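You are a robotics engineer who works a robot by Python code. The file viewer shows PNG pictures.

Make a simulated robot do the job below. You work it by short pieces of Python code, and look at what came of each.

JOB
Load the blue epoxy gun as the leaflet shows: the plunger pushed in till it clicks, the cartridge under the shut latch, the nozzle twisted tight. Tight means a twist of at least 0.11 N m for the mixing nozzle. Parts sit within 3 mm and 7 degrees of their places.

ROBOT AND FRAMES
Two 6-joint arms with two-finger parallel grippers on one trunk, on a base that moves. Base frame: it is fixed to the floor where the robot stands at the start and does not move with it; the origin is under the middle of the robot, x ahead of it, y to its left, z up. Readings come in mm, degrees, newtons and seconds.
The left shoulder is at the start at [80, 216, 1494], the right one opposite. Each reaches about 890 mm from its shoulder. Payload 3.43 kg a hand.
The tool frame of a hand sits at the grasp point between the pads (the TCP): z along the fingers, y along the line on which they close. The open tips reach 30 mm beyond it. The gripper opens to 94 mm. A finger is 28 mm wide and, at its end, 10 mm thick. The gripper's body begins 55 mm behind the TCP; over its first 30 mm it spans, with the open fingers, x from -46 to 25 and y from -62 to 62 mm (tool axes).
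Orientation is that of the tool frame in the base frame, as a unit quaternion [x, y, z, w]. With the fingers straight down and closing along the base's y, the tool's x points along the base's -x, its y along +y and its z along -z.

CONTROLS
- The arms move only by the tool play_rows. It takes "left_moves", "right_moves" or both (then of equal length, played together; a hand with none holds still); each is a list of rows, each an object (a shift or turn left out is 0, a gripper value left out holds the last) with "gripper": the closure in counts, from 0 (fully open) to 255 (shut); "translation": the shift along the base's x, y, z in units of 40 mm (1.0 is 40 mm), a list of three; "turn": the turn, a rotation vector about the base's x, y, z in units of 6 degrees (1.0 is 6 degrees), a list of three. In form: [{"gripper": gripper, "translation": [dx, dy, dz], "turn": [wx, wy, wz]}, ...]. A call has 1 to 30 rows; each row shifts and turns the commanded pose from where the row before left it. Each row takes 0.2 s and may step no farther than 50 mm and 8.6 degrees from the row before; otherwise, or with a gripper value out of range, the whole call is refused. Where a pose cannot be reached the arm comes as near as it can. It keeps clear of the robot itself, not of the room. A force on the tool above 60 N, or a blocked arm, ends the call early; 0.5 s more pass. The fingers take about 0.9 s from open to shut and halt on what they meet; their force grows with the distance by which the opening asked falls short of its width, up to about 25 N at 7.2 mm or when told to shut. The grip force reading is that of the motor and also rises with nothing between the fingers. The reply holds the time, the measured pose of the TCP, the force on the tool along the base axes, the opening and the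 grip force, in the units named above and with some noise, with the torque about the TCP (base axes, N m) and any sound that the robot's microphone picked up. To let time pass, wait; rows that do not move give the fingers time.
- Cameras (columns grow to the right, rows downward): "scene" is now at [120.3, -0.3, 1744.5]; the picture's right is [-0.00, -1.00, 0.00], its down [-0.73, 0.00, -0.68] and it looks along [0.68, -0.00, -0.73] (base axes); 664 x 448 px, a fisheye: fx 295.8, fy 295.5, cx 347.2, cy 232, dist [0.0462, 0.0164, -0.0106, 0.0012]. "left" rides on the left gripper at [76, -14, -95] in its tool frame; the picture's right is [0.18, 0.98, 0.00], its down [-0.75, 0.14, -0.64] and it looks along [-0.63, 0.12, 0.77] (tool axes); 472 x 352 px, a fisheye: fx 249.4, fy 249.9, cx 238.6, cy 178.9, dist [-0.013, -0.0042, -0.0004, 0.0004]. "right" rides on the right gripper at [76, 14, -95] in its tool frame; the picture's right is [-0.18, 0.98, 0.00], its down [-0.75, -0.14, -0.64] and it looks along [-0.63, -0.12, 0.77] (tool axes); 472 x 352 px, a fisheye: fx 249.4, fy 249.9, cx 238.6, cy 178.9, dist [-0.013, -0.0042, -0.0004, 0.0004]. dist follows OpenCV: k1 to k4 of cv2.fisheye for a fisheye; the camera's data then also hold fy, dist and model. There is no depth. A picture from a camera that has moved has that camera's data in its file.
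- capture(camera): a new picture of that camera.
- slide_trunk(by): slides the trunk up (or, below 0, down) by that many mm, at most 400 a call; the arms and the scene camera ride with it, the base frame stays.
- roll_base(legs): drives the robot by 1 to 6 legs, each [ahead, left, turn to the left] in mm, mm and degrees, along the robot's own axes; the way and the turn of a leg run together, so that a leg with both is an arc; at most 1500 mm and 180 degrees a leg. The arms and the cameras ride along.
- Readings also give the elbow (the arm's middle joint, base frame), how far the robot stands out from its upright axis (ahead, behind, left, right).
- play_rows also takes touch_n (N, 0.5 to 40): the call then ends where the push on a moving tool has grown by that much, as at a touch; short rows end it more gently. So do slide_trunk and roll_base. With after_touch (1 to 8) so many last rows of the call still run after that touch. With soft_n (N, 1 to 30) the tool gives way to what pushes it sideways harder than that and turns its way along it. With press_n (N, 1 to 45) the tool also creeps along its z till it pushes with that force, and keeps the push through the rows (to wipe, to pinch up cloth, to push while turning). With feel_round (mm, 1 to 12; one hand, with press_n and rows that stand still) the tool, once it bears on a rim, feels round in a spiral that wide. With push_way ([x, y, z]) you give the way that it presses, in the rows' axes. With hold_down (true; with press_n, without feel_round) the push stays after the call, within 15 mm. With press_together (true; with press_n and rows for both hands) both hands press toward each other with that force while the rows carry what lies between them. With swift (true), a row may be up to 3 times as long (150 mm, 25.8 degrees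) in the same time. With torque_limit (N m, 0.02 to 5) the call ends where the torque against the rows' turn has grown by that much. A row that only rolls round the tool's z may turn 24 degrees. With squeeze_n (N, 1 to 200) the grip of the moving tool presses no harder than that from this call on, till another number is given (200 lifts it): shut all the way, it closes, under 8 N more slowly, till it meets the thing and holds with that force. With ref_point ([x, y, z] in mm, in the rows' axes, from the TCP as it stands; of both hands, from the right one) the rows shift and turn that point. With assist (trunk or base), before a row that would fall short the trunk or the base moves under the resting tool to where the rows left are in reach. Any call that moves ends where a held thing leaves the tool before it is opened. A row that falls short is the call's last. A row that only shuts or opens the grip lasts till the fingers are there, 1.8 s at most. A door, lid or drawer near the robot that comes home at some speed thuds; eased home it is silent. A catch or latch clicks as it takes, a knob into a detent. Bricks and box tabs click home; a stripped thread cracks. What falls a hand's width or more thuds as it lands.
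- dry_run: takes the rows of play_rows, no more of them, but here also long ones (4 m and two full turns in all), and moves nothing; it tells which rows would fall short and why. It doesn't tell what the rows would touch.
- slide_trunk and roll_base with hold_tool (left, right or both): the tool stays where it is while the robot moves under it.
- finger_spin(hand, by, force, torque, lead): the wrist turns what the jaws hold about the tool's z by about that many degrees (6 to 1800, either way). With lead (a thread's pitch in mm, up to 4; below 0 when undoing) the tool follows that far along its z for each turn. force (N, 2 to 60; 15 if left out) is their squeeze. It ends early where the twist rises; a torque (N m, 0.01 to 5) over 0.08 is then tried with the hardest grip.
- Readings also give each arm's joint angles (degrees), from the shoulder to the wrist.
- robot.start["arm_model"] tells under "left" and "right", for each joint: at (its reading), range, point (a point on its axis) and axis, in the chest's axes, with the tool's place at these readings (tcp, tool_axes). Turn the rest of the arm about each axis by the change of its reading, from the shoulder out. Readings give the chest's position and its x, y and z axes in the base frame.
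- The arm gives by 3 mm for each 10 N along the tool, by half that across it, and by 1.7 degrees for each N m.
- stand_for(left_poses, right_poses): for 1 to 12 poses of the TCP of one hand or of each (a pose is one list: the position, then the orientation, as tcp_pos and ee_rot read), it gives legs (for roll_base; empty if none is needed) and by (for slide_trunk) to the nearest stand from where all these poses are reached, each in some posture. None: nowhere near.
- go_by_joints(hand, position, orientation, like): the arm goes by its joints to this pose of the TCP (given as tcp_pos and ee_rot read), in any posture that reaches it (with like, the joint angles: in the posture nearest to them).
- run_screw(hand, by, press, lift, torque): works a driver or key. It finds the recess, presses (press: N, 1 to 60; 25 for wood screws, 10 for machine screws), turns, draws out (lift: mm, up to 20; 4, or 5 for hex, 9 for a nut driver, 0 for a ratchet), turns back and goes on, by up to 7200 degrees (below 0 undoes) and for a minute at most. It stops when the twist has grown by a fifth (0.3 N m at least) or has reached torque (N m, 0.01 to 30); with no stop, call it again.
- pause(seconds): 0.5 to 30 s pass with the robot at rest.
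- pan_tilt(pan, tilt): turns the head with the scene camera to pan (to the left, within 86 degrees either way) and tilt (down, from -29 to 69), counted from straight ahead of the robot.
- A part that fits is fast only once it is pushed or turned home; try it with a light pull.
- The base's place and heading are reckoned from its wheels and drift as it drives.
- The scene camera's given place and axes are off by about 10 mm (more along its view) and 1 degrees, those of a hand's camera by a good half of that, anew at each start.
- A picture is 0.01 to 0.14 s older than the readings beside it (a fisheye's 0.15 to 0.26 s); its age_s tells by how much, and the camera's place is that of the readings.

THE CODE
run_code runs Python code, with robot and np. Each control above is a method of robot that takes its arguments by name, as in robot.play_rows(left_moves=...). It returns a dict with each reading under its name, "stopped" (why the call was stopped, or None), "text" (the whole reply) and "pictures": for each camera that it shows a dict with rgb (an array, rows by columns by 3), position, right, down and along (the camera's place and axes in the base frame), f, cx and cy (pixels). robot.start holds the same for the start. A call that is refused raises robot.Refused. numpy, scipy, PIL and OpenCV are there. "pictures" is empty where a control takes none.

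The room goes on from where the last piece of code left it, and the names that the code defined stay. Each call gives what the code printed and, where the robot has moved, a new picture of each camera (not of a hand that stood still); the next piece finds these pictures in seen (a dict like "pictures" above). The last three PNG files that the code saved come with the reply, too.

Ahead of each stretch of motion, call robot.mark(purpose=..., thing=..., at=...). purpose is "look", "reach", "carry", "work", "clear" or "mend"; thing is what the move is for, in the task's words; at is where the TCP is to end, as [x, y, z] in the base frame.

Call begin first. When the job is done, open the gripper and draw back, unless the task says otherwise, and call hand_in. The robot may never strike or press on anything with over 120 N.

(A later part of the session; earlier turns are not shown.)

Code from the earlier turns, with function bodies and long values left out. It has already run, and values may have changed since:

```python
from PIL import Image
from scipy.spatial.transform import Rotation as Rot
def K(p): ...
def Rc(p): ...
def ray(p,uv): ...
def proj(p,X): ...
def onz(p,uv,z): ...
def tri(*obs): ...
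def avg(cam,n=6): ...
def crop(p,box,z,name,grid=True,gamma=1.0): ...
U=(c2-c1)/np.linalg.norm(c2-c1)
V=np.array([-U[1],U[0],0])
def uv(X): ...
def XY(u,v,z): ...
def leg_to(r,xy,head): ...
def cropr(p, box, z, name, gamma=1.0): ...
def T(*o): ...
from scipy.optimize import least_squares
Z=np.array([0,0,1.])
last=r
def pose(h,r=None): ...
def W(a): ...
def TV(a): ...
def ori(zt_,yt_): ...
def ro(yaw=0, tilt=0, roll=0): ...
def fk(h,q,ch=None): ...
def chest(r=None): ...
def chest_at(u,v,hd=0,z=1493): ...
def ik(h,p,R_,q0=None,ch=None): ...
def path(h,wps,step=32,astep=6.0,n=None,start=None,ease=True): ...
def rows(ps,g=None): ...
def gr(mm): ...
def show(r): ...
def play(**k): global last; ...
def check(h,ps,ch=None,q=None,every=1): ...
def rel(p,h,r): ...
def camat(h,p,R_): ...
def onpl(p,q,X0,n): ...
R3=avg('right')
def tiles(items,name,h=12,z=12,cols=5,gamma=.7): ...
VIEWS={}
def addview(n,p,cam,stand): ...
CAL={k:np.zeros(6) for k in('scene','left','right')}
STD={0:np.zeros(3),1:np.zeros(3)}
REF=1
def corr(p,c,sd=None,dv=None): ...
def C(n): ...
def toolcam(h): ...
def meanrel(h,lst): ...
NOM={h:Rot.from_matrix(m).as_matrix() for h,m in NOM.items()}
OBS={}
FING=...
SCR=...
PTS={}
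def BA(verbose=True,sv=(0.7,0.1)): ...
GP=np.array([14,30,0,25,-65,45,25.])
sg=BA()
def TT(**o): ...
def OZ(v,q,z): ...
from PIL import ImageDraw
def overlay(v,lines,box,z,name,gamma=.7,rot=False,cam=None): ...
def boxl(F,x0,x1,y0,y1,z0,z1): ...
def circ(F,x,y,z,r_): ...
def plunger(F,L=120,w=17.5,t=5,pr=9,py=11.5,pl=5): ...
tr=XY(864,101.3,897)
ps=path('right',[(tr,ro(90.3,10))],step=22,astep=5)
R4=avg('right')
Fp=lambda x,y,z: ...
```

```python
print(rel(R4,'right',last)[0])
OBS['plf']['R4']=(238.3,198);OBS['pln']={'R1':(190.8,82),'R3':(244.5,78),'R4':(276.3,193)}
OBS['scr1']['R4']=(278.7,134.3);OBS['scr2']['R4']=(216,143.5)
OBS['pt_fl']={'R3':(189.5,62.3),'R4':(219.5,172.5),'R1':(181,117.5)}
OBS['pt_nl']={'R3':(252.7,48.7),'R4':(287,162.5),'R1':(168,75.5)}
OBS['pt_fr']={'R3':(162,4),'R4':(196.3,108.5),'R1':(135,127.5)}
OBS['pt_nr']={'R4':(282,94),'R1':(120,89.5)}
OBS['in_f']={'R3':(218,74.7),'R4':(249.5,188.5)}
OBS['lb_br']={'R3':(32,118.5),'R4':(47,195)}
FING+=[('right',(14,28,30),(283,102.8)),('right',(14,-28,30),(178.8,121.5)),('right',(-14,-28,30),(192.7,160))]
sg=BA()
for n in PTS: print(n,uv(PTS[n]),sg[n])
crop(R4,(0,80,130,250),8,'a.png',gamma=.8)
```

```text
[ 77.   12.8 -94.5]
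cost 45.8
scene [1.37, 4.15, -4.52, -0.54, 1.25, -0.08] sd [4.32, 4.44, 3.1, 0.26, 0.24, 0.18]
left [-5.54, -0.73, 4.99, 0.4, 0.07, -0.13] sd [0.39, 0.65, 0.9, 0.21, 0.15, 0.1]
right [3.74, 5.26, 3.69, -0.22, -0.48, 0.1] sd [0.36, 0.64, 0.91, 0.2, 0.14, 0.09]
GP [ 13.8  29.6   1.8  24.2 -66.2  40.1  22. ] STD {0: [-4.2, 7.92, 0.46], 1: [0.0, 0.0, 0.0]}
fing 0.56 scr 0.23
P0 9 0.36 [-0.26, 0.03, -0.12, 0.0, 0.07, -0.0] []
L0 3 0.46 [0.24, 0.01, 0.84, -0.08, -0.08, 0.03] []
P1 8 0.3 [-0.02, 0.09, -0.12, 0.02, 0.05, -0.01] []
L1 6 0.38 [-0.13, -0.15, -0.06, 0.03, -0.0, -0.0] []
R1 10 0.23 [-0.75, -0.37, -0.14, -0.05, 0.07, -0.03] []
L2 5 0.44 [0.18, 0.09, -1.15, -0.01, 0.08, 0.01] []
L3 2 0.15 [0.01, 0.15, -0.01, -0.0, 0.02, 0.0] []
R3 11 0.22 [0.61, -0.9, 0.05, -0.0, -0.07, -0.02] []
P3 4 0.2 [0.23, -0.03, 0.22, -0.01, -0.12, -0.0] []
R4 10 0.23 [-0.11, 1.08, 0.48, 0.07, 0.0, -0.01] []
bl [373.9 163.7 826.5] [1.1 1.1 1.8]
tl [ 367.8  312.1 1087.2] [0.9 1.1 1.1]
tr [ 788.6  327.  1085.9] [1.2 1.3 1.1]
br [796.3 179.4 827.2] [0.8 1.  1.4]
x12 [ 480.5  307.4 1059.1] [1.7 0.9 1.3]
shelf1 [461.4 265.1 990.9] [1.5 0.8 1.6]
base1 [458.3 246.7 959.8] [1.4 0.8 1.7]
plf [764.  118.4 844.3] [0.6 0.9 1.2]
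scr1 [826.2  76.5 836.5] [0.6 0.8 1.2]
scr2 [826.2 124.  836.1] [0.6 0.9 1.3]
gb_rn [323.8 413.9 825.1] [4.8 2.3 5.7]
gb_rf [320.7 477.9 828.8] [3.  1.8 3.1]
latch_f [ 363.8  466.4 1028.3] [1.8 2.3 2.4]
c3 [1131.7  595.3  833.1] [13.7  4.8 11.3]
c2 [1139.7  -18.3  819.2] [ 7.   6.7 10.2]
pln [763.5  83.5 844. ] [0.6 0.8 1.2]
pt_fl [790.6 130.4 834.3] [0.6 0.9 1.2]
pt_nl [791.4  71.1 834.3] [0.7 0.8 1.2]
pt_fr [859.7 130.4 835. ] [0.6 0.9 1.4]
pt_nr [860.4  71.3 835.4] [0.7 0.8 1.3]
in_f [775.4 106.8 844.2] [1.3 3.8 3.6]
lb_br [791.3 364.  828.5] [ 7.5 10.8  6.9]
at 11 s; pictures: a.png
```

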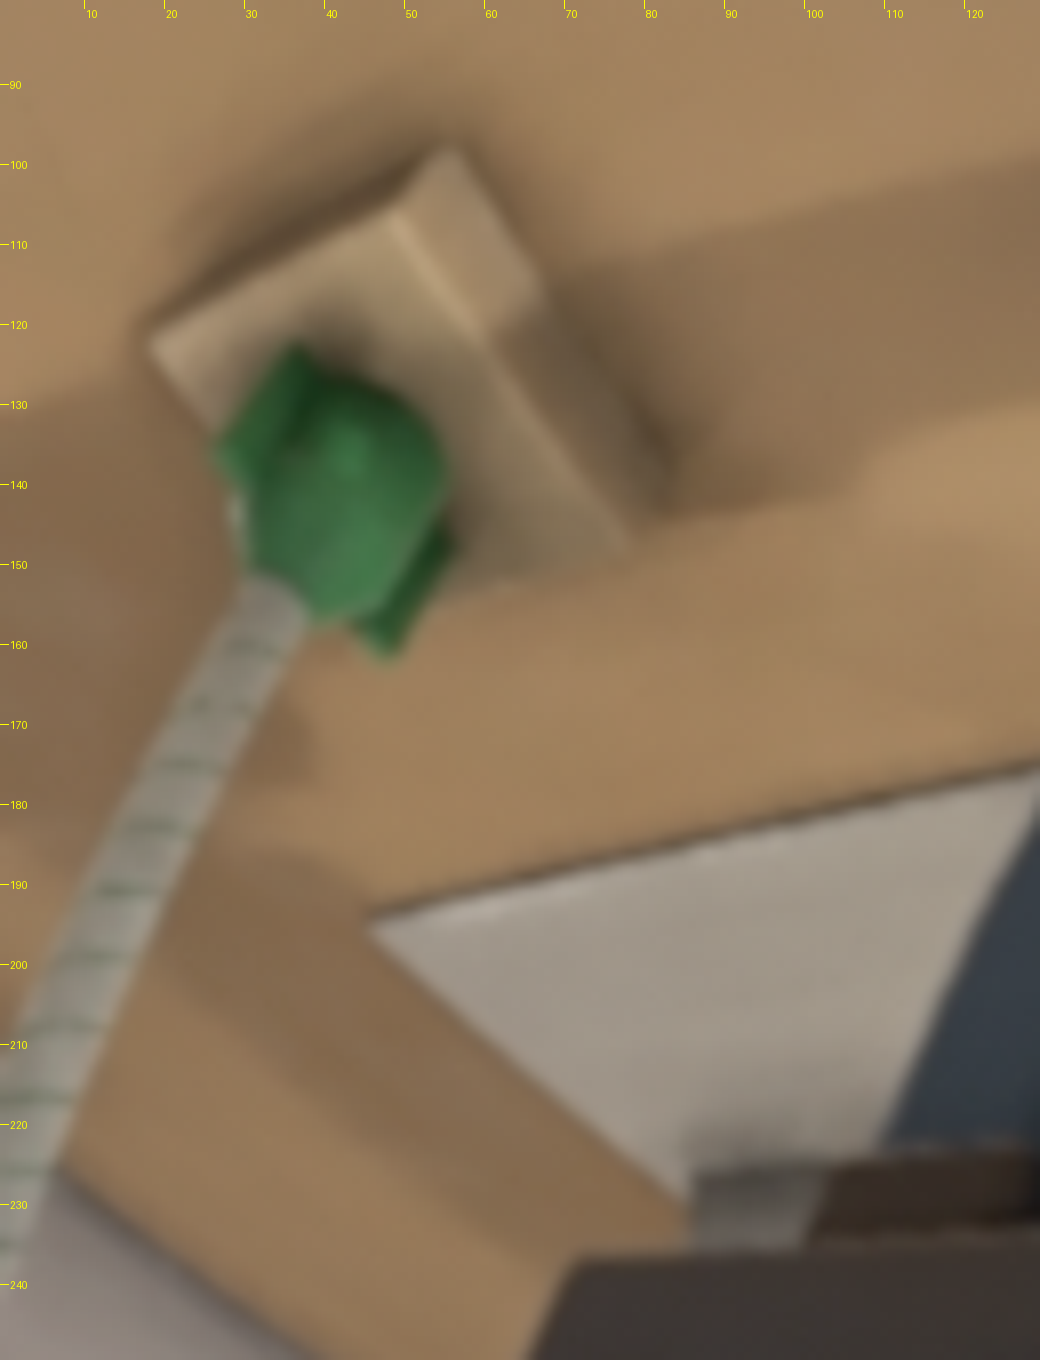

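```python
def toolof(v):
    # tool pose implied by a fitted view
    h=VIEWS[v]['cam'];c=C(v);t=corr(toolcam(h),CAL[h])
    M=Rc(c)@np.linalg.inv(Rc(t));return c['position']-M@t['position'],Rot.from_matrix(M)
def pp(P_):
    M=P_[1].as_matrix();print(uv(P_[0]),'x',np.round(TV(M[:,0]),3).tolist(),'y',np.round(TV(M[:,1]),3).tolist(),'z',np.round(TV(M[:,2]),3).tolist())
cur=toolof('R4');pp(cur);pp(pose('right'))
print([OZ('R4',q,844) for q in[(209,101),(265,94),(229,171),(273,164)]])
Rg=ro(90,10);tg=XY(856,100.9,836.5)-Rg.apply([0,0,30])
ps=path('right',[(tg,Rg)],n=5,start=cur)
robot.mark(purpose='reach',thing='plunger',at=tg.tolist())
play(right_moves=rows(ps,gr(52)),touch_n=3)
```

```text
[864.6 103.7 896.8] x [0.984, 0.009, -0.177] y [0.007, -1.0, -0.007] z [-0.177, 0.005, -0.984]
[864.8 102.  896.8] x [0.985, 0.009, -0.175] y [0.008, -1.0, -0.007] z [-0.175, 0.005, -0.985]
[array([869.2, 118. , 844. ]), array([867.5,  82.8, 844. ]), array([801.7, 119.5, 844. ]), array([802.7,  83.5, 844. ])]
t 12.8 stopped None
left [ 485.7  359.4 1188.9] z [-0.098, 0.464, -0.881] y [-0.979, -0.204, 0.002] F [0.6 0.1 0.8] T [0.004, 0.009, 0.02] open 93.6 grip 0.1 q [-22.2, 62.8, 0.0, 35.5, -15.2, -74.4, 33.2]
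right [862.4  98.3 865.9] z [-0.173, -0.005, -0.985] y [-0.0, -1.0, 0.005] F [ 0.4 -0.3  0.2] T [0.018, 0.036, 0.0] open 52.3 grip 0.0 q [25.5, 23.5, 0.0, 53.4, 9.2, -81.4, -115.4]
  >> right joints allow a turn about the tool's z of: [280.0, -50.0]
at 13 s; pictures: scene, right
```

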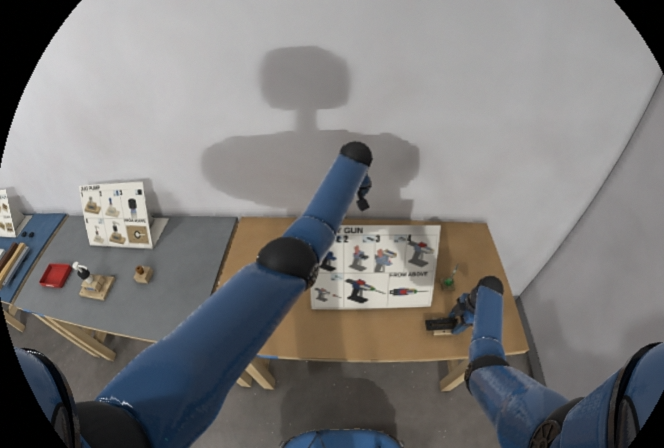

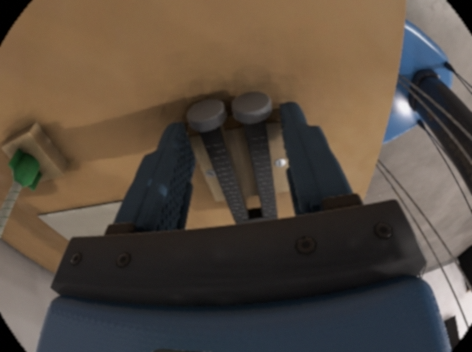

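```python
R5=avg('right');addview('R5',R5,'right',1)
OBS['scr1']['R5']=(282,162.5);OBS['scr2']['R5']=(211,173)
tiles([(R5,(282,162.5)),(R5,(211,173)),(R5,(216,201.5)),(R5,(288,192))],'b.png',gamma=.6)
Fp=lambda x,y,z: XY(764+x,101+y,839.3+z)
tp,Rt=toolof('R5');pp((tp,Rt))
pads=[([tp+Rt.apply(q) for q in[(14,y,-10),(14,y,30),(-14,y,30),(-14,y,-10)]],(0,255,255)) for y in(-17.5,17.5)]
overlay('R5',plunger(Fp,118,17.5,5,10,12,6)+pads,(150,60,330,230),7,'a.png',.6)
```

```text
[862.   99.2 866.4] x [0.984, -0.003, -0.176] y [-0.002, -1.0, 0.006] z [-0.176, -0.005, -0.984]
at 13 s; pictures: b.png, a.png
```

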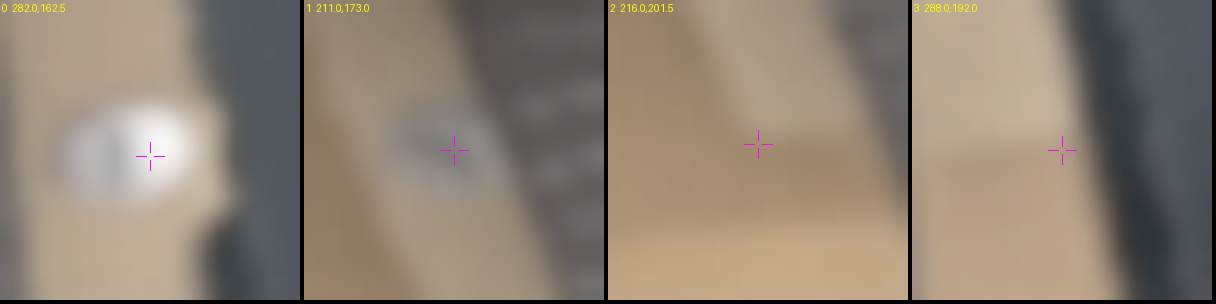

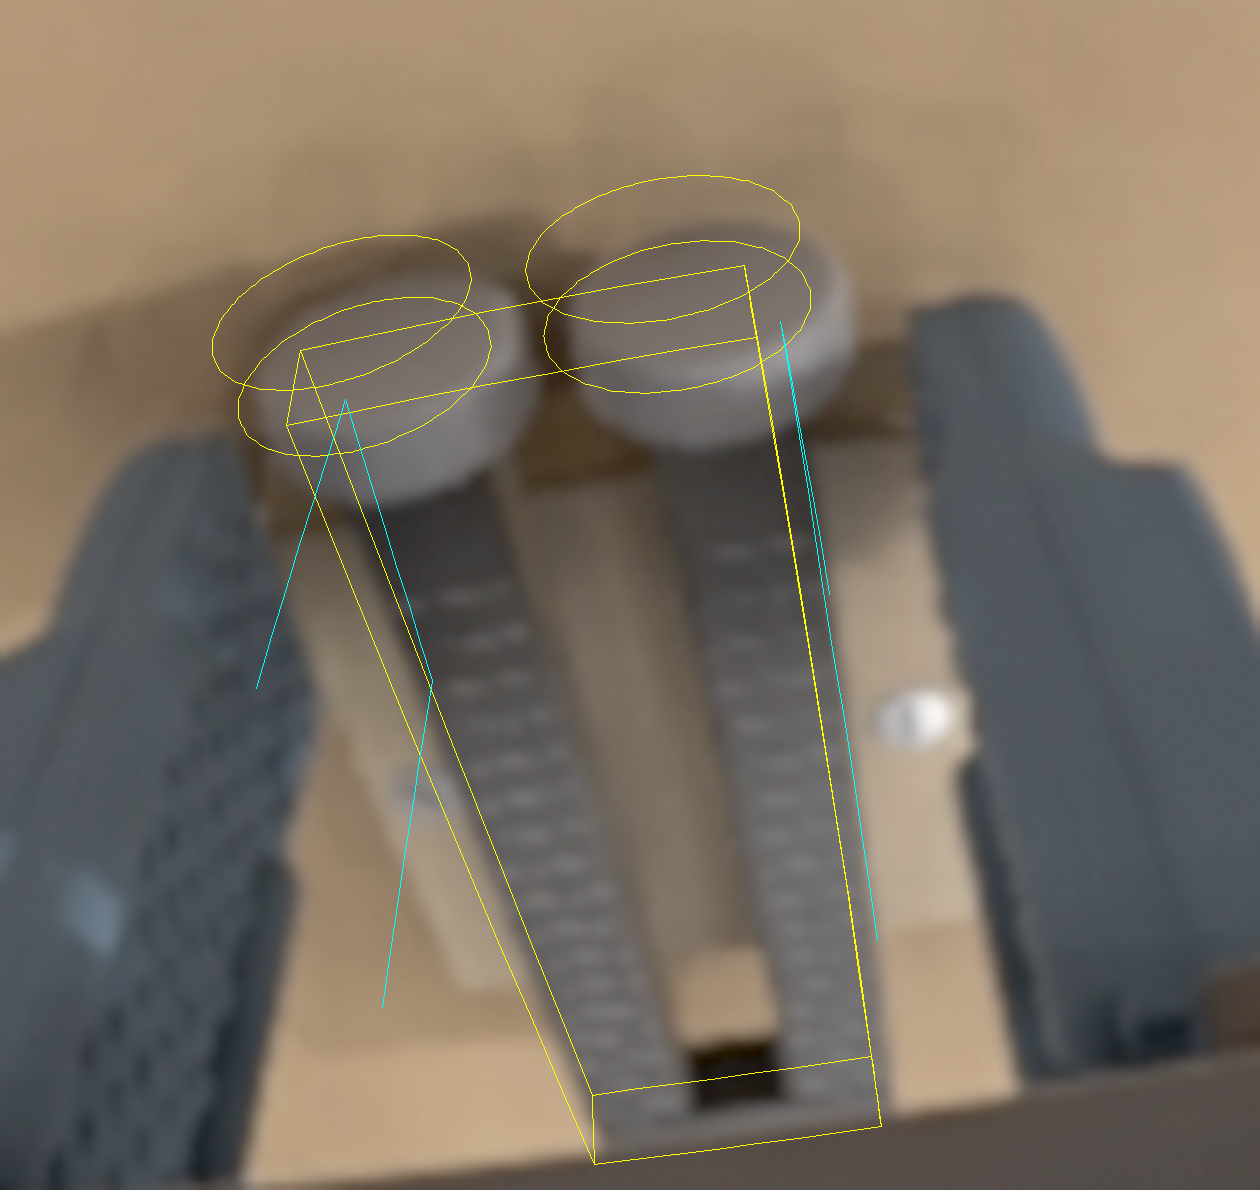

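```python
OBS['scr1']['R5']=(280.3,162.4);OBS['scr2']['R5']=(210,172.6);OBS['pt_fl']['R5']=(215.7,201);OBS['in_f']['R5']=(249,217.7)
sg=BA()
def ringres(c,ctr,ax,rad,pts):
    ax=ax/np.linalg.norm(ax);e1=np.cross(ax,Z if abs(ax[2])<.9 else U);e1/=np.linalg.norm(e1);e2=np.cross(ax,e1)
    t=np.linspace(0,2*np.pi,721)[:,None];q=proj(c,ctr+rad*(np.cos(t)*e1+np.sin(t)*e2));m=q.mean(0);out=[]
    for p_ in pts:
        d=np.linalg.norm(q-p_,axis=1);i=np.argmin(d);tg=q[(i+1)%720]-q[i-1 if i else 719];n=np.array([tg[1],-tg[0]]);n/=np.linalg.norm(n)
        out.append((p_-q[i])@n)
    return np.array(out)
crop(R5,(180,85,280,140),14,'a.png',gamma=.8);crop(R4,(185,60,285,110),14,'b.png',gamma=.8)
```

```text
cost 49.3
scene [1.07, 4.04, -4.57, -0.56, 1.27, -0.07] sd [4.32, 4.43, 3.1, 0.26, 0.24, 0.18]
left [-5.53, -0.71, 4.94, 0.42, 0.07, -0.12] sd [0.38, 0.63, 0.87, 0.21, 0.15, 0.1]
right [3.78, 5.28, 3.66, -0.21, -0.51, 0.13] sd [0.36, 0.62, 0.88, 0.2, 0.14, 0.09]
GP [ 13.9  29.6   1.8  24.2 -66.2  40.1  22. ] STD {0: [-4.19, 7.95, 0.46], 1: [0.0, 0.0, 0.0]}
fing 0.59 scr 0.16
P0 9 0.36 [-0.26, 0.03, -0.11, 0.0, 0.07, -0.0] []
L0 3 0.46 [0.24, 0.01, 0.84, -0.08, -0.08, 0.03] []
P1 8 0.3 [-0.01, 0.1, -0.12, 0.02, 0.05, -0.01] []
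L1 6 0.38 [-0.15, -0.15, -0.07, 0.03, -0.0, -0.0] []
R1 10 0.24 [-0.9, -0.48, -0.18, -0.06, 0.09, -0.04] []
L2 5 0.44 [0.16, 0.08, -1.15, -0.01, 0.08, 0.01] []
L3 2 0.15 [0.01, 0.14, -0.02, -0.0, 0.02, 0.0] []
R3 11 0.25 [0.19, -0.92, 0.12, -0.0, -0.04, 0.01] []
P3 4 0.2 [0.22, -0.04, 0.22, -0.01, -0.11, -0.01] []
R4 10 0.22 [-0.59, 1.04, 0.57, 0.07, 0.03, 0.03] []
R5 4 0.22 [1.08, 0.19, -0.09, 0.01, -0.04, -0.07] []
at 13 s; pictures: a.png, b.png
```

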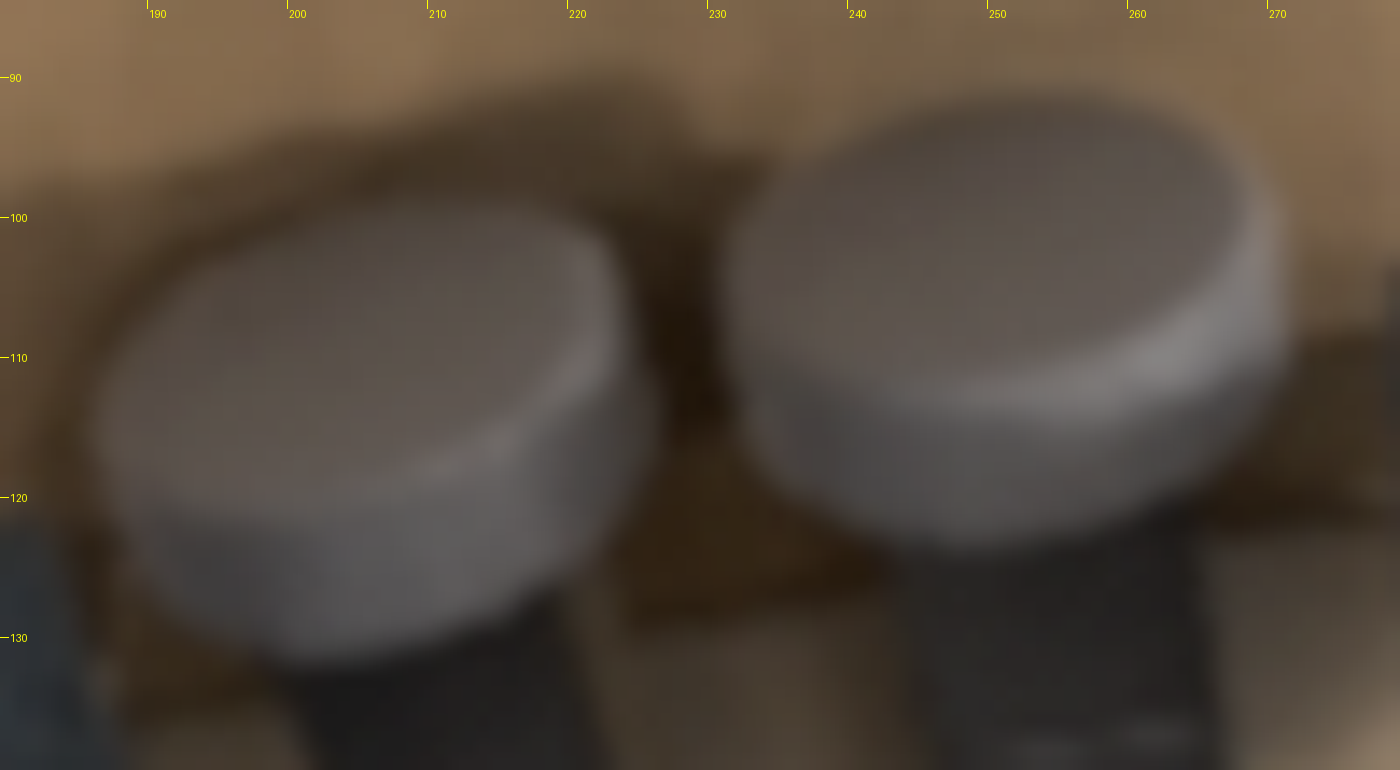

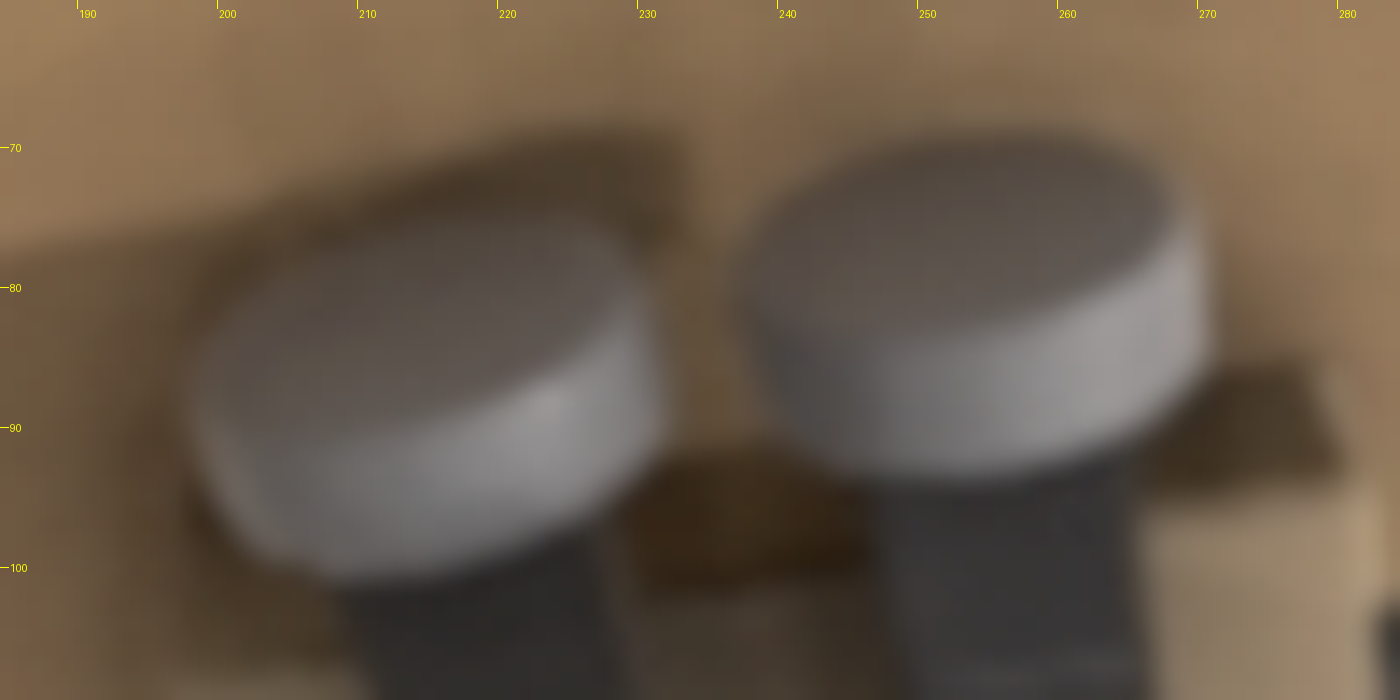

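```python
TT(R4=(214.2,83),R5=(205,110.3));TT(R4=(253,76.2),R5=(250,102))
for v,qs in(('R4',[(214.2,83),(253,76.2)]),('R5',[(205,110.3),(250,102)])):
    print(v,[OZ(v,q,839.3) for q in qs])
print('back top',OZ('R5',(205,131.5),849.3),OZ('R5',(251,123.3),849.3),OZ('R1',(111.3,104),849.3))
tp,Rt=toolof('R5');pp((tp,Rt))
print([uv(tp+Rt.apply(q)) for q in[(14,17.5,30),(14,17.5,20),(-14,17.5,30)]])
```

```text
[881.3 110.7 845.1] [[0.6, 0.2], [-0.7, -0.2]]
[883.6  87.7 849.1] [[-0.0, 0.0], [0.0, 0.0]]
R4 [array([878.6, 112. , 839.3]), array([878.6,  87.7, 839.3])]
R5 [array([877.5, 111.9, 839.3]), array([877.3,  88. , 839.3])]
back top [871.2 112.9 849.3] [871.1  89.2 849.3] [872.2  83.5 849.3]
[862.3 100.4 866.3] x [0.984, -0.004, -0.176] y [-0.003, -1.0, 0.005] z [-0.176, -0.005, -0.984]
[array([870.8,  82.7, 834.4]), array([872.5,  82.7, 844.2]), array([843.2,  82.8, 839.3])]
at 13 s; pictures: none, as the robot has not moved
```

```python
def step(du=0,dv=0,dz=0,g=None,turn=None):
    d={'translation':(W([du,dv,dz])/40).tolist()}
    if turn is not None: d['turn']=(W(turn)/6).tolist()
    if g is not None: d['gripper']=int(g)
    return d
robot.mark(purpose='reach',thing='plunger',at=XY(858,100,866.5).tolist())
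play(right_moves=[step(-4,-.2,.2),step(g=255),step()])
R6=avg('right');crop(R6,(150,60,330,230),7,'a.png',gamma=.6)
```

```text
t 14.1 stopped None
left [ 485.6  359.3 1189. ] z [-0.098, 0.464, -0.881] y [-0.979, -0.204, 0.002] F [0.8 0.4 0.1] T [0.022, 0.0, -0.01] open 93.6 grip 0.0 q [-22.2, 62.8, 0.0, 35.4, -15.2, -74.4, 33.2]
right [856.8  98.1 866. ] z [-0.169, -0.007, -0.986] y [-0.005, -1.0, 0.008] F [-0.3 -1.2  0. ] T [-0.04, -0.014, 0.02] open 34.8 grip 24.9 q [24.9, 23.0, 0.0, 54.5, 9.0, -81.8, -114.6]
  >> right joints allow a turn about the tool's z of: [280.0, -50.0]
at 14 s; pictures: scene, right, a.png
```

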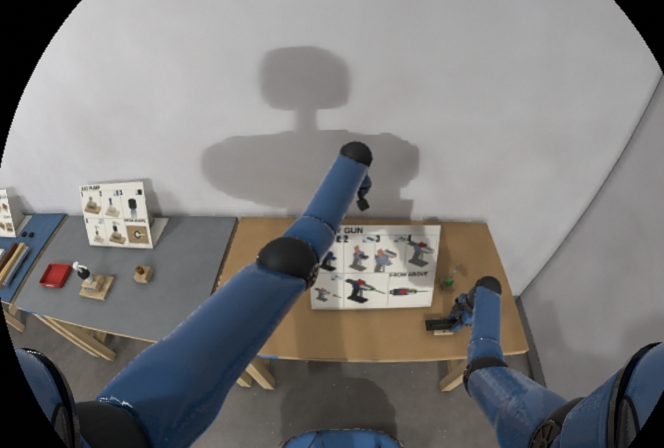

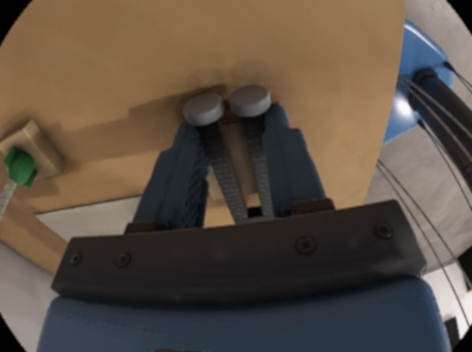

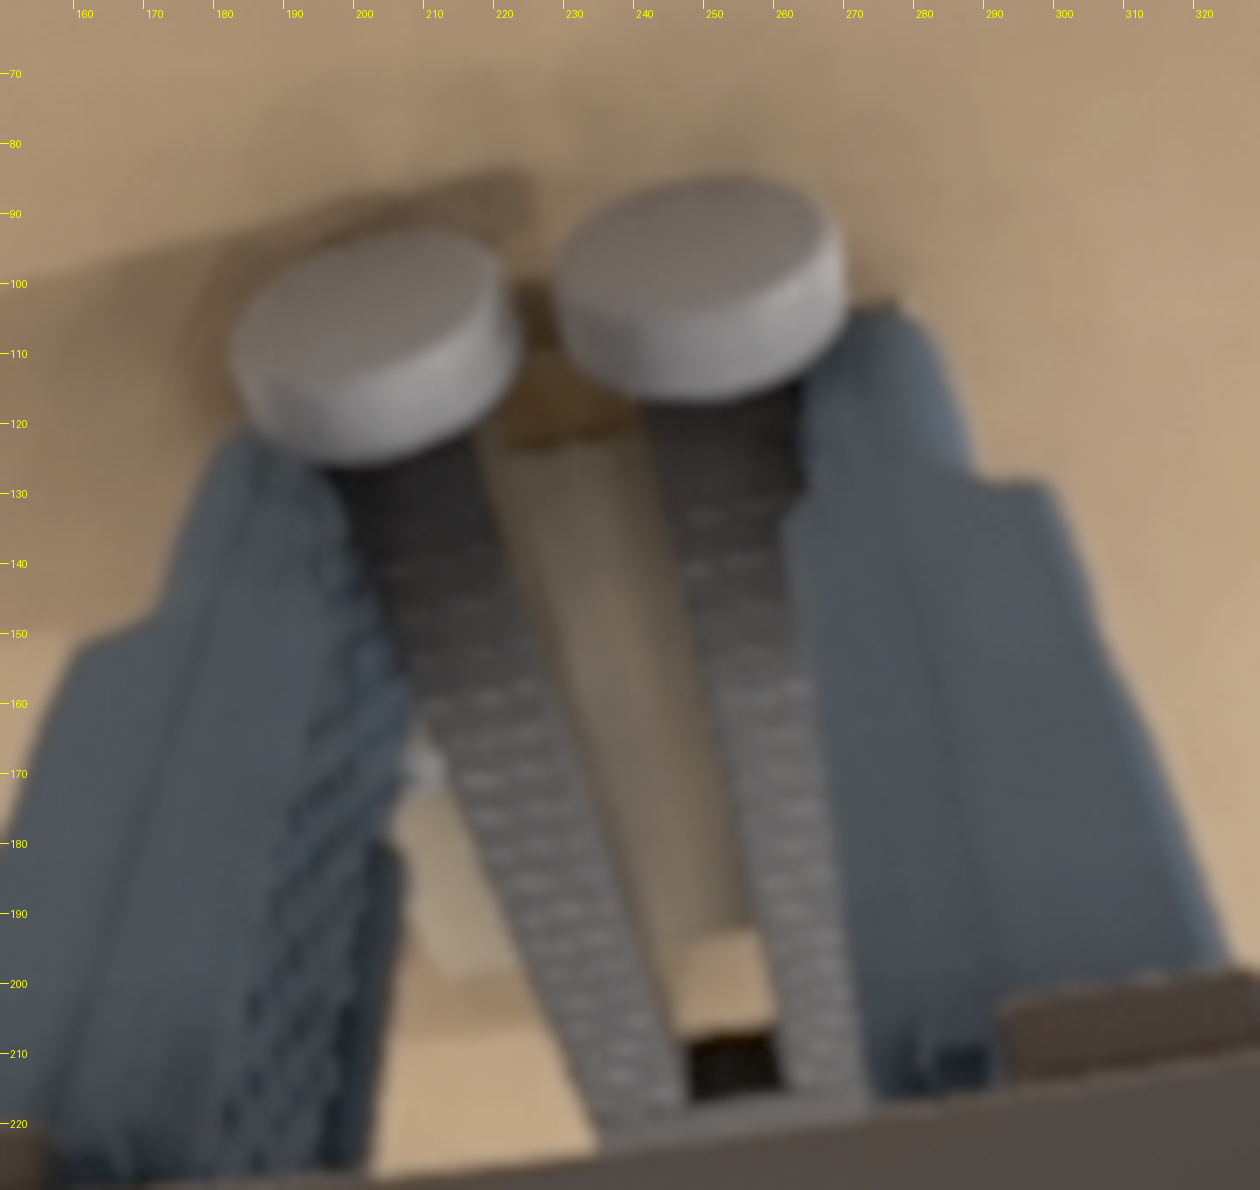

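```python
addview('R6',R6,'right',1);G0=toolof('R6');pp(G0)
print(OZ('L3',(327.3,94.5),1028.3),OZ('L3',(309.3,112),1028.3))
for z in(965,975,985): print(z,[OZ('L3',q,z) for q in[(326.5,58),(291,47),(287.5,48),(268,76),(270.5,77.5)]])
for z in(935,945,955): print(z,[OZ('L3',q,z) for q in[(250,23.5),(239.5,44.5),(289,28.5),(323,42.5)]])
print(OZ('L3',(253.5,17),835),OZ('L3',(332,23),835),OZ('L3',(262,1),835))
print([OZ('L3',q,827) for q in[(378,124),(260,71),(200,52),(100,30)]])
```

```text
[858.6  99.4 867. ] x [0.985, -0.003, -0.171] y [-0.002, -1.0, 0.006] z [-0.171, -0.006, -0.985]
[ 364.6  426.3 1028.3] [ 363.8  466.7 1028.3]
965 [array([361.8, 417.6, 965. ]), array([412.2, 426.8, 965. ]), array([415.3, 430.6, 965. ]), array([414.4, 489.9, 965. ]), array([409.8, 490.9, 965. ])]
975 [array([367.8, 411.7, 975. ]), array([416.4, 420.6, 975. ]), array([419.3, 424.2, 975. ]), array([418.4, 481.3, 975. ]), array([414. , 482.3, 975. ])]
985 [array([373.8, 405.9, 985. ]), array([420.5, 414.4, 985. ]), array([423.4, 417.9, 985. ]), array([422.5, 472.8, 985. ]), array([418.3, 473.8, 985. ])]
935 [array([468.1, 434.8, 935. ]), array([467.2, 475.5, 935. ]), array([418.3, 418. , 935. ]), array([365.2, 413.7, 935. ])]
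945 [array([470. , 428.9, 945. ]), array([469.1, 468.3, 945. ]), array([421.8, 412.7, 945. ]), array([370.5, 408.6, 945. ])]
955 [array([471.8, 423.1, 955. ]), array([471. , 461.1, 955. ]), array([425.4, 407.4, 955. ]), array([375.8, 403.5, 955. ])]
[449.5 477.3 835. ] [324.1 418.3 835. ] [450.2 440.2 835. ]
[array([ 11.5, 598.4, 827. ]), array([380.3, 602. , 827. ]), array([514.3, 603.5, 827. ]), array([739.2, 602. , 827. ])]
at 14 s; pictures: none, as the robot has not moved
```

```python
crop(R4,(340,0,472,330),4,'a.png',gamma=.6);crop(R3,(310,0,472,330),4,'b.png',gamma=.6)
print(last['stands out'],last['robot x, y, heading'],uv([*last['robot x, y, heading'][:2],0]))
cp,cR=chest()
L=[([cp+cR@[150*np.cos(t),150*np.sin(t),827-1493] for t in np.linspace(0,2*np.pi,30)],(255,255,0)),([cp+cR@[0,0,z-1493] for z in(200,500,827,1100)],(0,255,255))]
overlay('R4',L,(300,0,472,330),4,'c.png',.6)
```

```text
[821.0, 345.0, 355.0, 503.0] [202.8, -467.9, 27.5] [ 488.8 -425.4    0. ]
at 14 s; pictures: a.png, b.png, c.png
```

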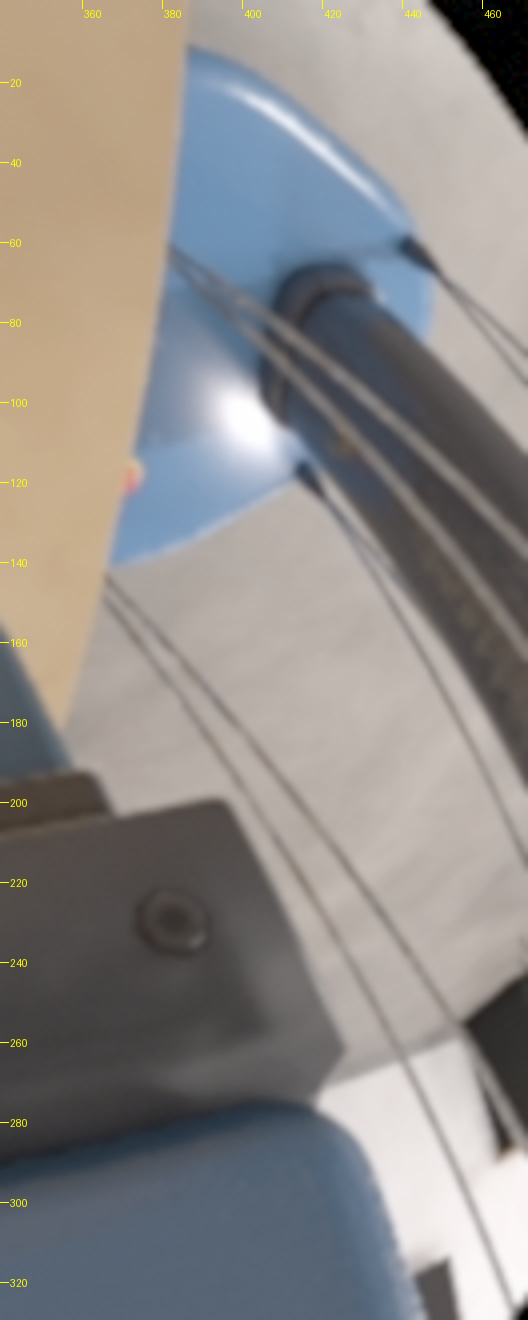

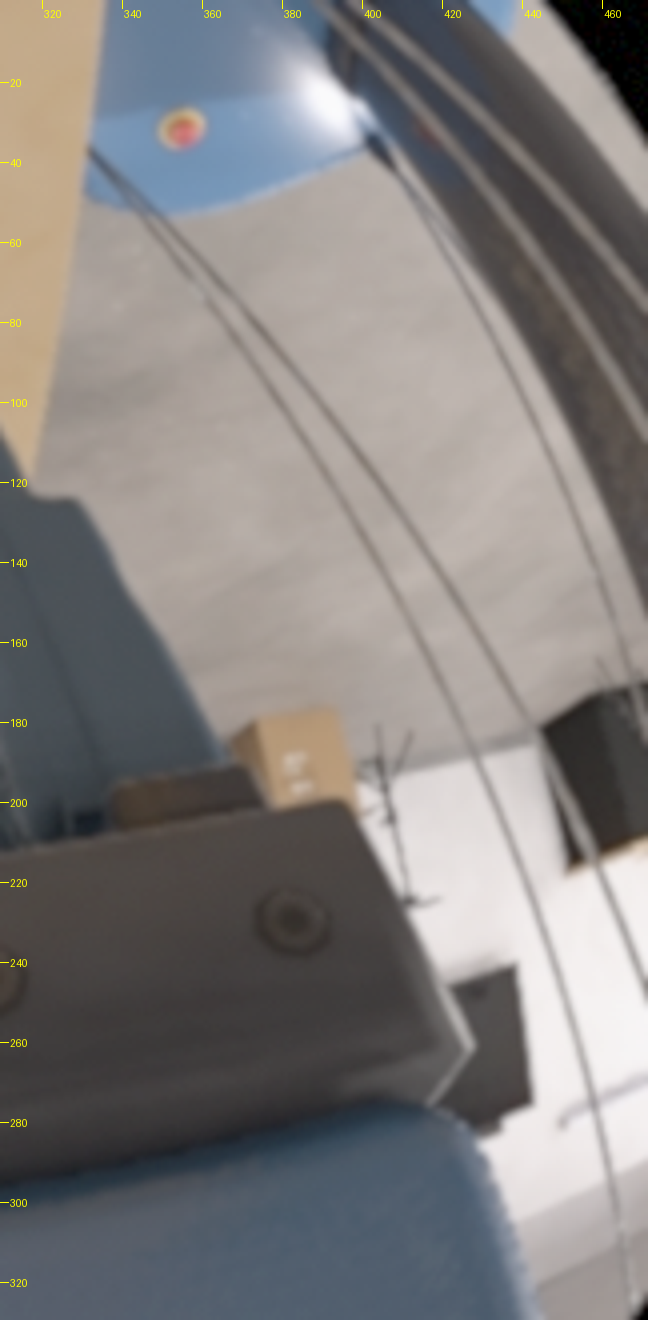

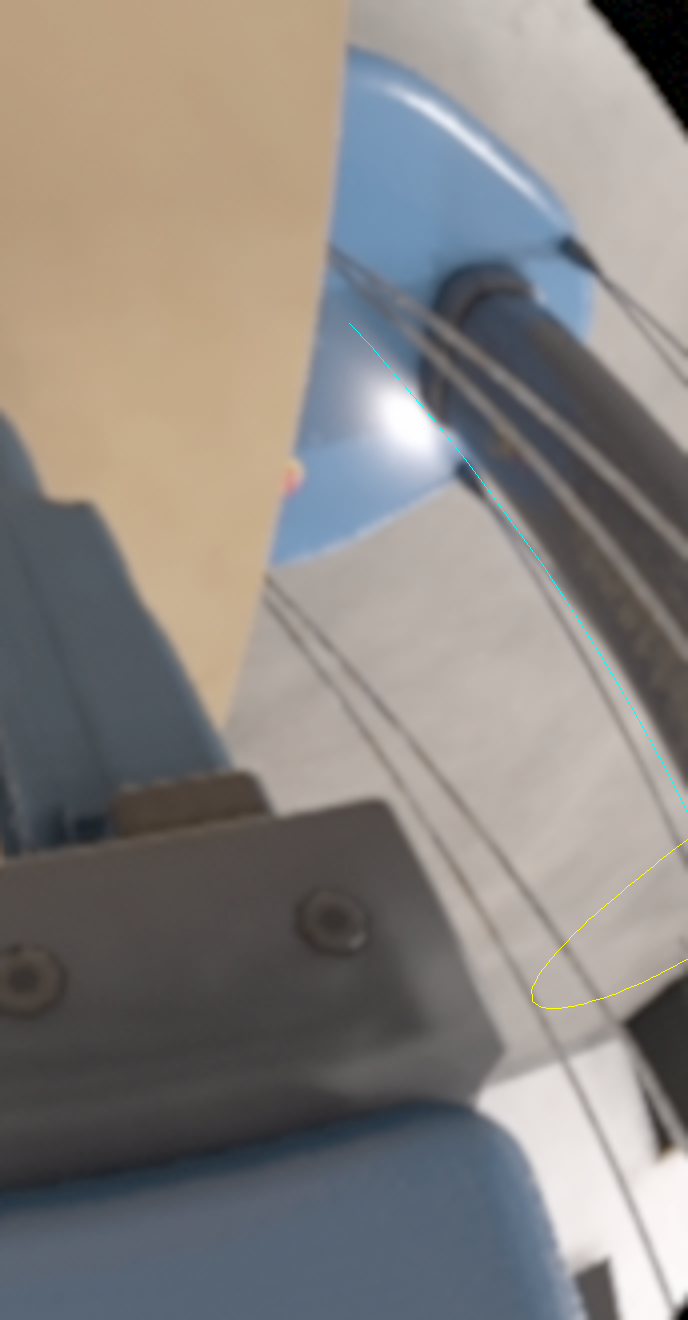

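```python
cp,cR=chest()
def inch(X): return cR.T@(X-cp)+[0,0,1493]
print('anchor',inch(onz(C('P3'),(319,433),200)),inch(onz(C('P3'),(319,433),280)))
for y in(80,130):
    print(y,[inch(onpl(C('R4'),q,cp+cR@[0,y,0],cR[:,1])) for q in[(367,149),(400,198),(439,262),(465,320)]])
print('table edge',[OZ('R4',q,827) for q in[(386,20),(378,80),(360,165)]],[OZ('P3',q,827) for q in[(280,359),(350,361),(420,360)]])
ch=chest_at(470,-215,10)
for h,p_,R_ in[('right',XY(540,447,992),ro(90,10)),('right',XY(440,447,990),ro(90,10)),('right',XY(425,447,985),ro(90,45)),('right',XY(600,480,865),ro(90,0)),('right',XY(750,520,865),ro(90,0)),('right',XY(365,447,1040),ro(90,10)),('left',XY(485,360,1189),ro(12,28)),('left',XY(300,400,1080),ro(-50,15)),('left',XY(315,447,855),ro(-90,45))]:
    for zc in(1493,1400):
        q,e=ik(h,p_,R_,ch=(ch[0]+[0,0,zc-1493],ch[1]));pts=fk(h,q,(ch[0]+[0,0,zc-1493],ch[1]))[2];print(h,uv(p_),zc,q,round(e),uv(pts[3]),uv(pts[5]))
```

```text
anchor [229.9 101.7 199.4] [223.9  96.3 279.4]
80 [array([197.8,  80. , 467.7]), array([165.4,  80. , 662.2]), array([119.6,  80. , 865.6]), array([  84.3,   80. , 1035. ])]
130 [array([170.6, 130. , 421.7]), array([135.3, 130. , 633.6]), array([ 85.3, 130. , 855.4]), array([  46.8,  130. , 1040.2])]
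table edge [array([908.2,  -6.6, 827. ]), array([860.4,  -5. , 827. ]), array([765.9,  -4.4, 827. ])] [array([290.1, -23.3, 827. ]), array([511.3, -19.7, 827. ]), array([734.8, -19.2, 827. ])]
right [540. 447. 992.] 1493 [  0.3  34.3   0.   58.6   9.9 -91.2 -80. ] 0 [ 629.1  132.5 1214.9] [ 575.6  446.9 1193.9]
right [540. 447. 992.] 1400 [   0.3   35.6    0.    73.    10.3 -106.7  -77.2] 0 [ 628.   138.7 1127.3] [ 575.6  446.9 1193.9]
right [440. 447. 990.] 1493 [ -9.5  40.5   0.   47.2   9.5 -84.4 -71.2] 0 [ 580.8  149.2 1241.6] [ 475.6  446.9 1191.9]
right [440. 447. 990.] 1400 [  -9.5   40.3    0.    64.3    9.6 -101.1  -68.4] 0 [ 581.1  148.4 1147.7] [ 475.6  446.9 1191.9]
right [425. 447. 985.] 1493 [ -0.2  37.7   0.   40.8  46.2 -74.7 -91. ] 0 [ 623.9  147.9 1229.3] [ 569.9  446.9 1130. ]
right [425. 447. 985.] 1400 [ -0.2  34.4   0.   63.6  44.1 -88.6 -77.1] 0 [ 626.7  132.4 1122.2] [ 569.9  446.9 1130. ]
right [600. 480. 865.] 1493 [  3.2  47.3   0.   12.5   0.  -54.8 -83.3] 29 [ 634.3  190.2 1274.7] [ 604.2  444.2 1082.9]
right [600. 480. 865.] 1400 [  3.2  43.8   0.   35.6   0.  -79.4 -83.3] 0 [ 635.9  176.7 1164.6] [ 600.   479.9 1070. ]
right [750. 520. 865.] 1493 [ 17.5  48.4   0.   12.5   0.  -51.6 -97.5] 55 [ 707.1  193.9 1280.3] [ 740.9  451.1 1093.5]
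right [750. 520. 865.] 1400 [ 17.5  55.8   0.   12.5   0.  -65.2 -97.5] 17 [ 710.3  218.7 1227.4] [ 747.   497.7 1075.7]
right [ 365.  447. 1040.] 1493 [-16.1  47.    0.   44.1   9.  -86.7 -64. ] 0 [ 540.7  161.3 1272.9] [ 400.6  446.9 1241.9]
right [ 365.  447. 1040.] 1400 [ -16.1   47.9    0.    59.     9.2 -102.3  -61.5] 0 [ 539.1  164.6 1184.8] [ 400.6  446.9 1241.9]
left [ 485.  360. 1189.] 1493 [ -40.7   33.9    0.    92.1  -19.1 -103.9   34.4] 0 [ 362.7   26.3 1213.1] [ 505.   265.8 1370. ]
left [ 485.  360. 1189.] 1400 [ -40.7   42.4    0.    95.7  -20.7 -115.    30.1] 1 [ 382.6   59.5 1157.4] [ 505.   265.5 1369.1]
left [ 300.  400. 1080.] 1493 [-11.6  32.9   0.   76.2  11.3 -98.8 -45.6] 0 [ 250.3   53.8 1209. ] [ 259.3  365.9 1278. ]
left [ 300.  400. 1080.] 1400 [ -11.6   38.1    0.    84.5   12.1 -112.1  -42.8] 0 [ 251.1   78.7 1137.8] [ 259.3  365.9 1278. ]
left [315. 447. 855.] 1493 [  -5.2   44.6    0.    12.5   46.7  -55.4 -116.6] 85 [ 220.3  105.8 1261.1] [ 199.7  351.4 1057.5]
left [315. 447. 855.] 1400 [  -4.    50.9    0.    12.5   45.8  -67.3 -113. ] 43 [ 212.   129.1 1200.6] [ 184.1  395.1 1025.5]
at 14 s; pictures: none, as the robot has not moved
```

```python
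def ru(a): return Rot.from_rotvec(U*np.radians(a))
def rv(a): return Rot.from_rotvec(V*np.radians(a))
def rz(a): return Rot.from_rotvec(Z*np.radians(a))
p0,Rg=pose('right')
tr=XY(850,150,1160)
ps=path('right',[(p0+[0,0,35],Rg),(tr,ru(25)*ro(82,10))],step=34)
check('right',ps,every=4)
# ride-along result
cp,cR=chest();c2p,c2R=chest_at(470,-195,10)
X=c2R@cR.T@(tr-cp)+c2p;print('rides to',uv(X))
print(robot.dry_run(right_moves=rows(ps))['text'])
robot.mark(purpose='carry',thing='plunger',at=tr.tolist())
play(right_moves=rows(ps))
R7=avg('right');crop(R7,(150,60,330,230),5,'a.png',gamma=.6)
```

```text
0 [856.8  98.1 866. ] [  24.8   23.2    0.    53.9    8.9  -81.4 -114.5] 0.0 elb [ 773.1 -177.6 1175.2] wr [ 891.5   99.4 1068. ]
4 [856.3 101.8 968.3] [  25.9   16.8    0.    81.9   12.   -96.8 -110.9] 0.0 elb [ 761.2 -212.4 1157.5] wr [ 892.3   78.9 1168.8]
8 [ 852.9  127.7 1094.6] [  26.6   17.9    0.   101.7   18.1 -105.2 -103.5] 0.0 elb [ 765.4 -207.1 1160.3] wr [ 889.2   60.1 1284.7]
11 [ 850.  150. 1160.] [  26.1   21.7    0.   107.    20.7 -107.3  -98.6] 0.0 elb [ 773.4 -186.4 1170.9] wr [ 885.2   60.1 1340.9]
rides to [ 742.5  426.9 1159.5]
every row is in reach
t 16.2 stopped stopped in row 9 (right hand): the held thing left the tool; the commanded pose is now the measured one
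left [ 485.7  359.6 1188.9] z [-0.098, 0.464, -0.881] y [-0.979, -0.204, 0.002] F [ 0.  -0.1  0.3] T [-0.018, 0.009, 0.0] open 93.6 grip 0.0 q [-22.2, 62.8, 0.0, 35.5, -15.2, -74.4, 33.2]
right [ 855.4  117.5 1063.8] z [-0.183, 0.286, -0.941] y [-0.087, -0.958, -0.274] F [0.1 1.1 0.6] T [0.018, -0.009, 0.0] open 0.0 grip 19.5 q [26.9, 16.4, 0.0, 98.8, 17.2, -103.7, -106.0]
  >> right joints allow a turn about the tool's z of: [270.0, -60.0]
  >> heard: thud, thud
  >> stopped in row 9 (right hand): the held thing left the tool; the commanded pose is now the measured one
at 16 s; pictures: scene, right, a.png
```

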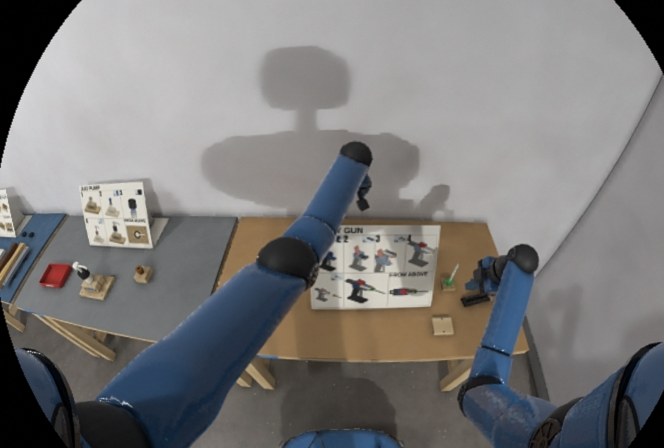

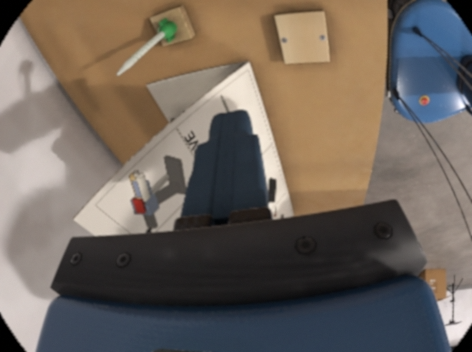

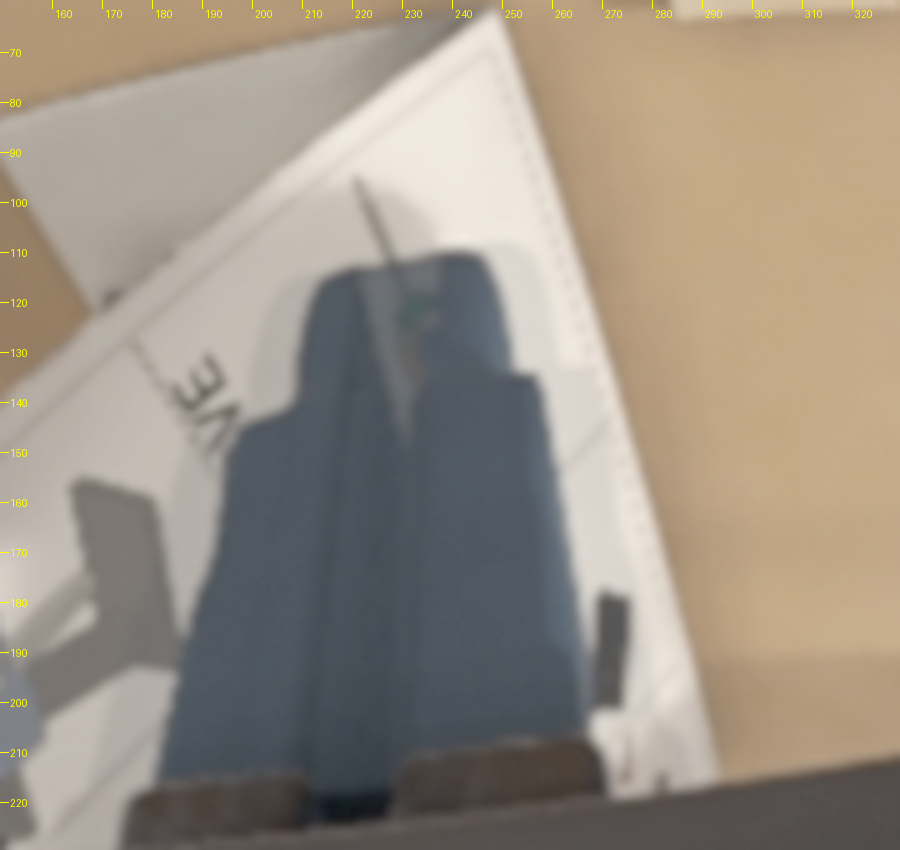

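```python
R7=avg('right');P7=avg('scene',10);addview('R7',R7,'right',1);addview('P7',P7,'scene',1)
crop(P7,(425,250,515,345),12,'a.png',gamma=.7)
crop(R7,(60,0,400,130),4,'b.png',gamma=.8)
print([OZ('P7',q,835) for q in[(462,300),(465,307),(490,297),(487,291)]])
```

```text
[array([916.8, 193.3, 835. ]), array([922.2, 164. , 835. ]), array([1034.5,  201.8,  835. ]), array([1029.1,  228.5,  835. ])]
at 16 s; pictures: a.png, b.png
```

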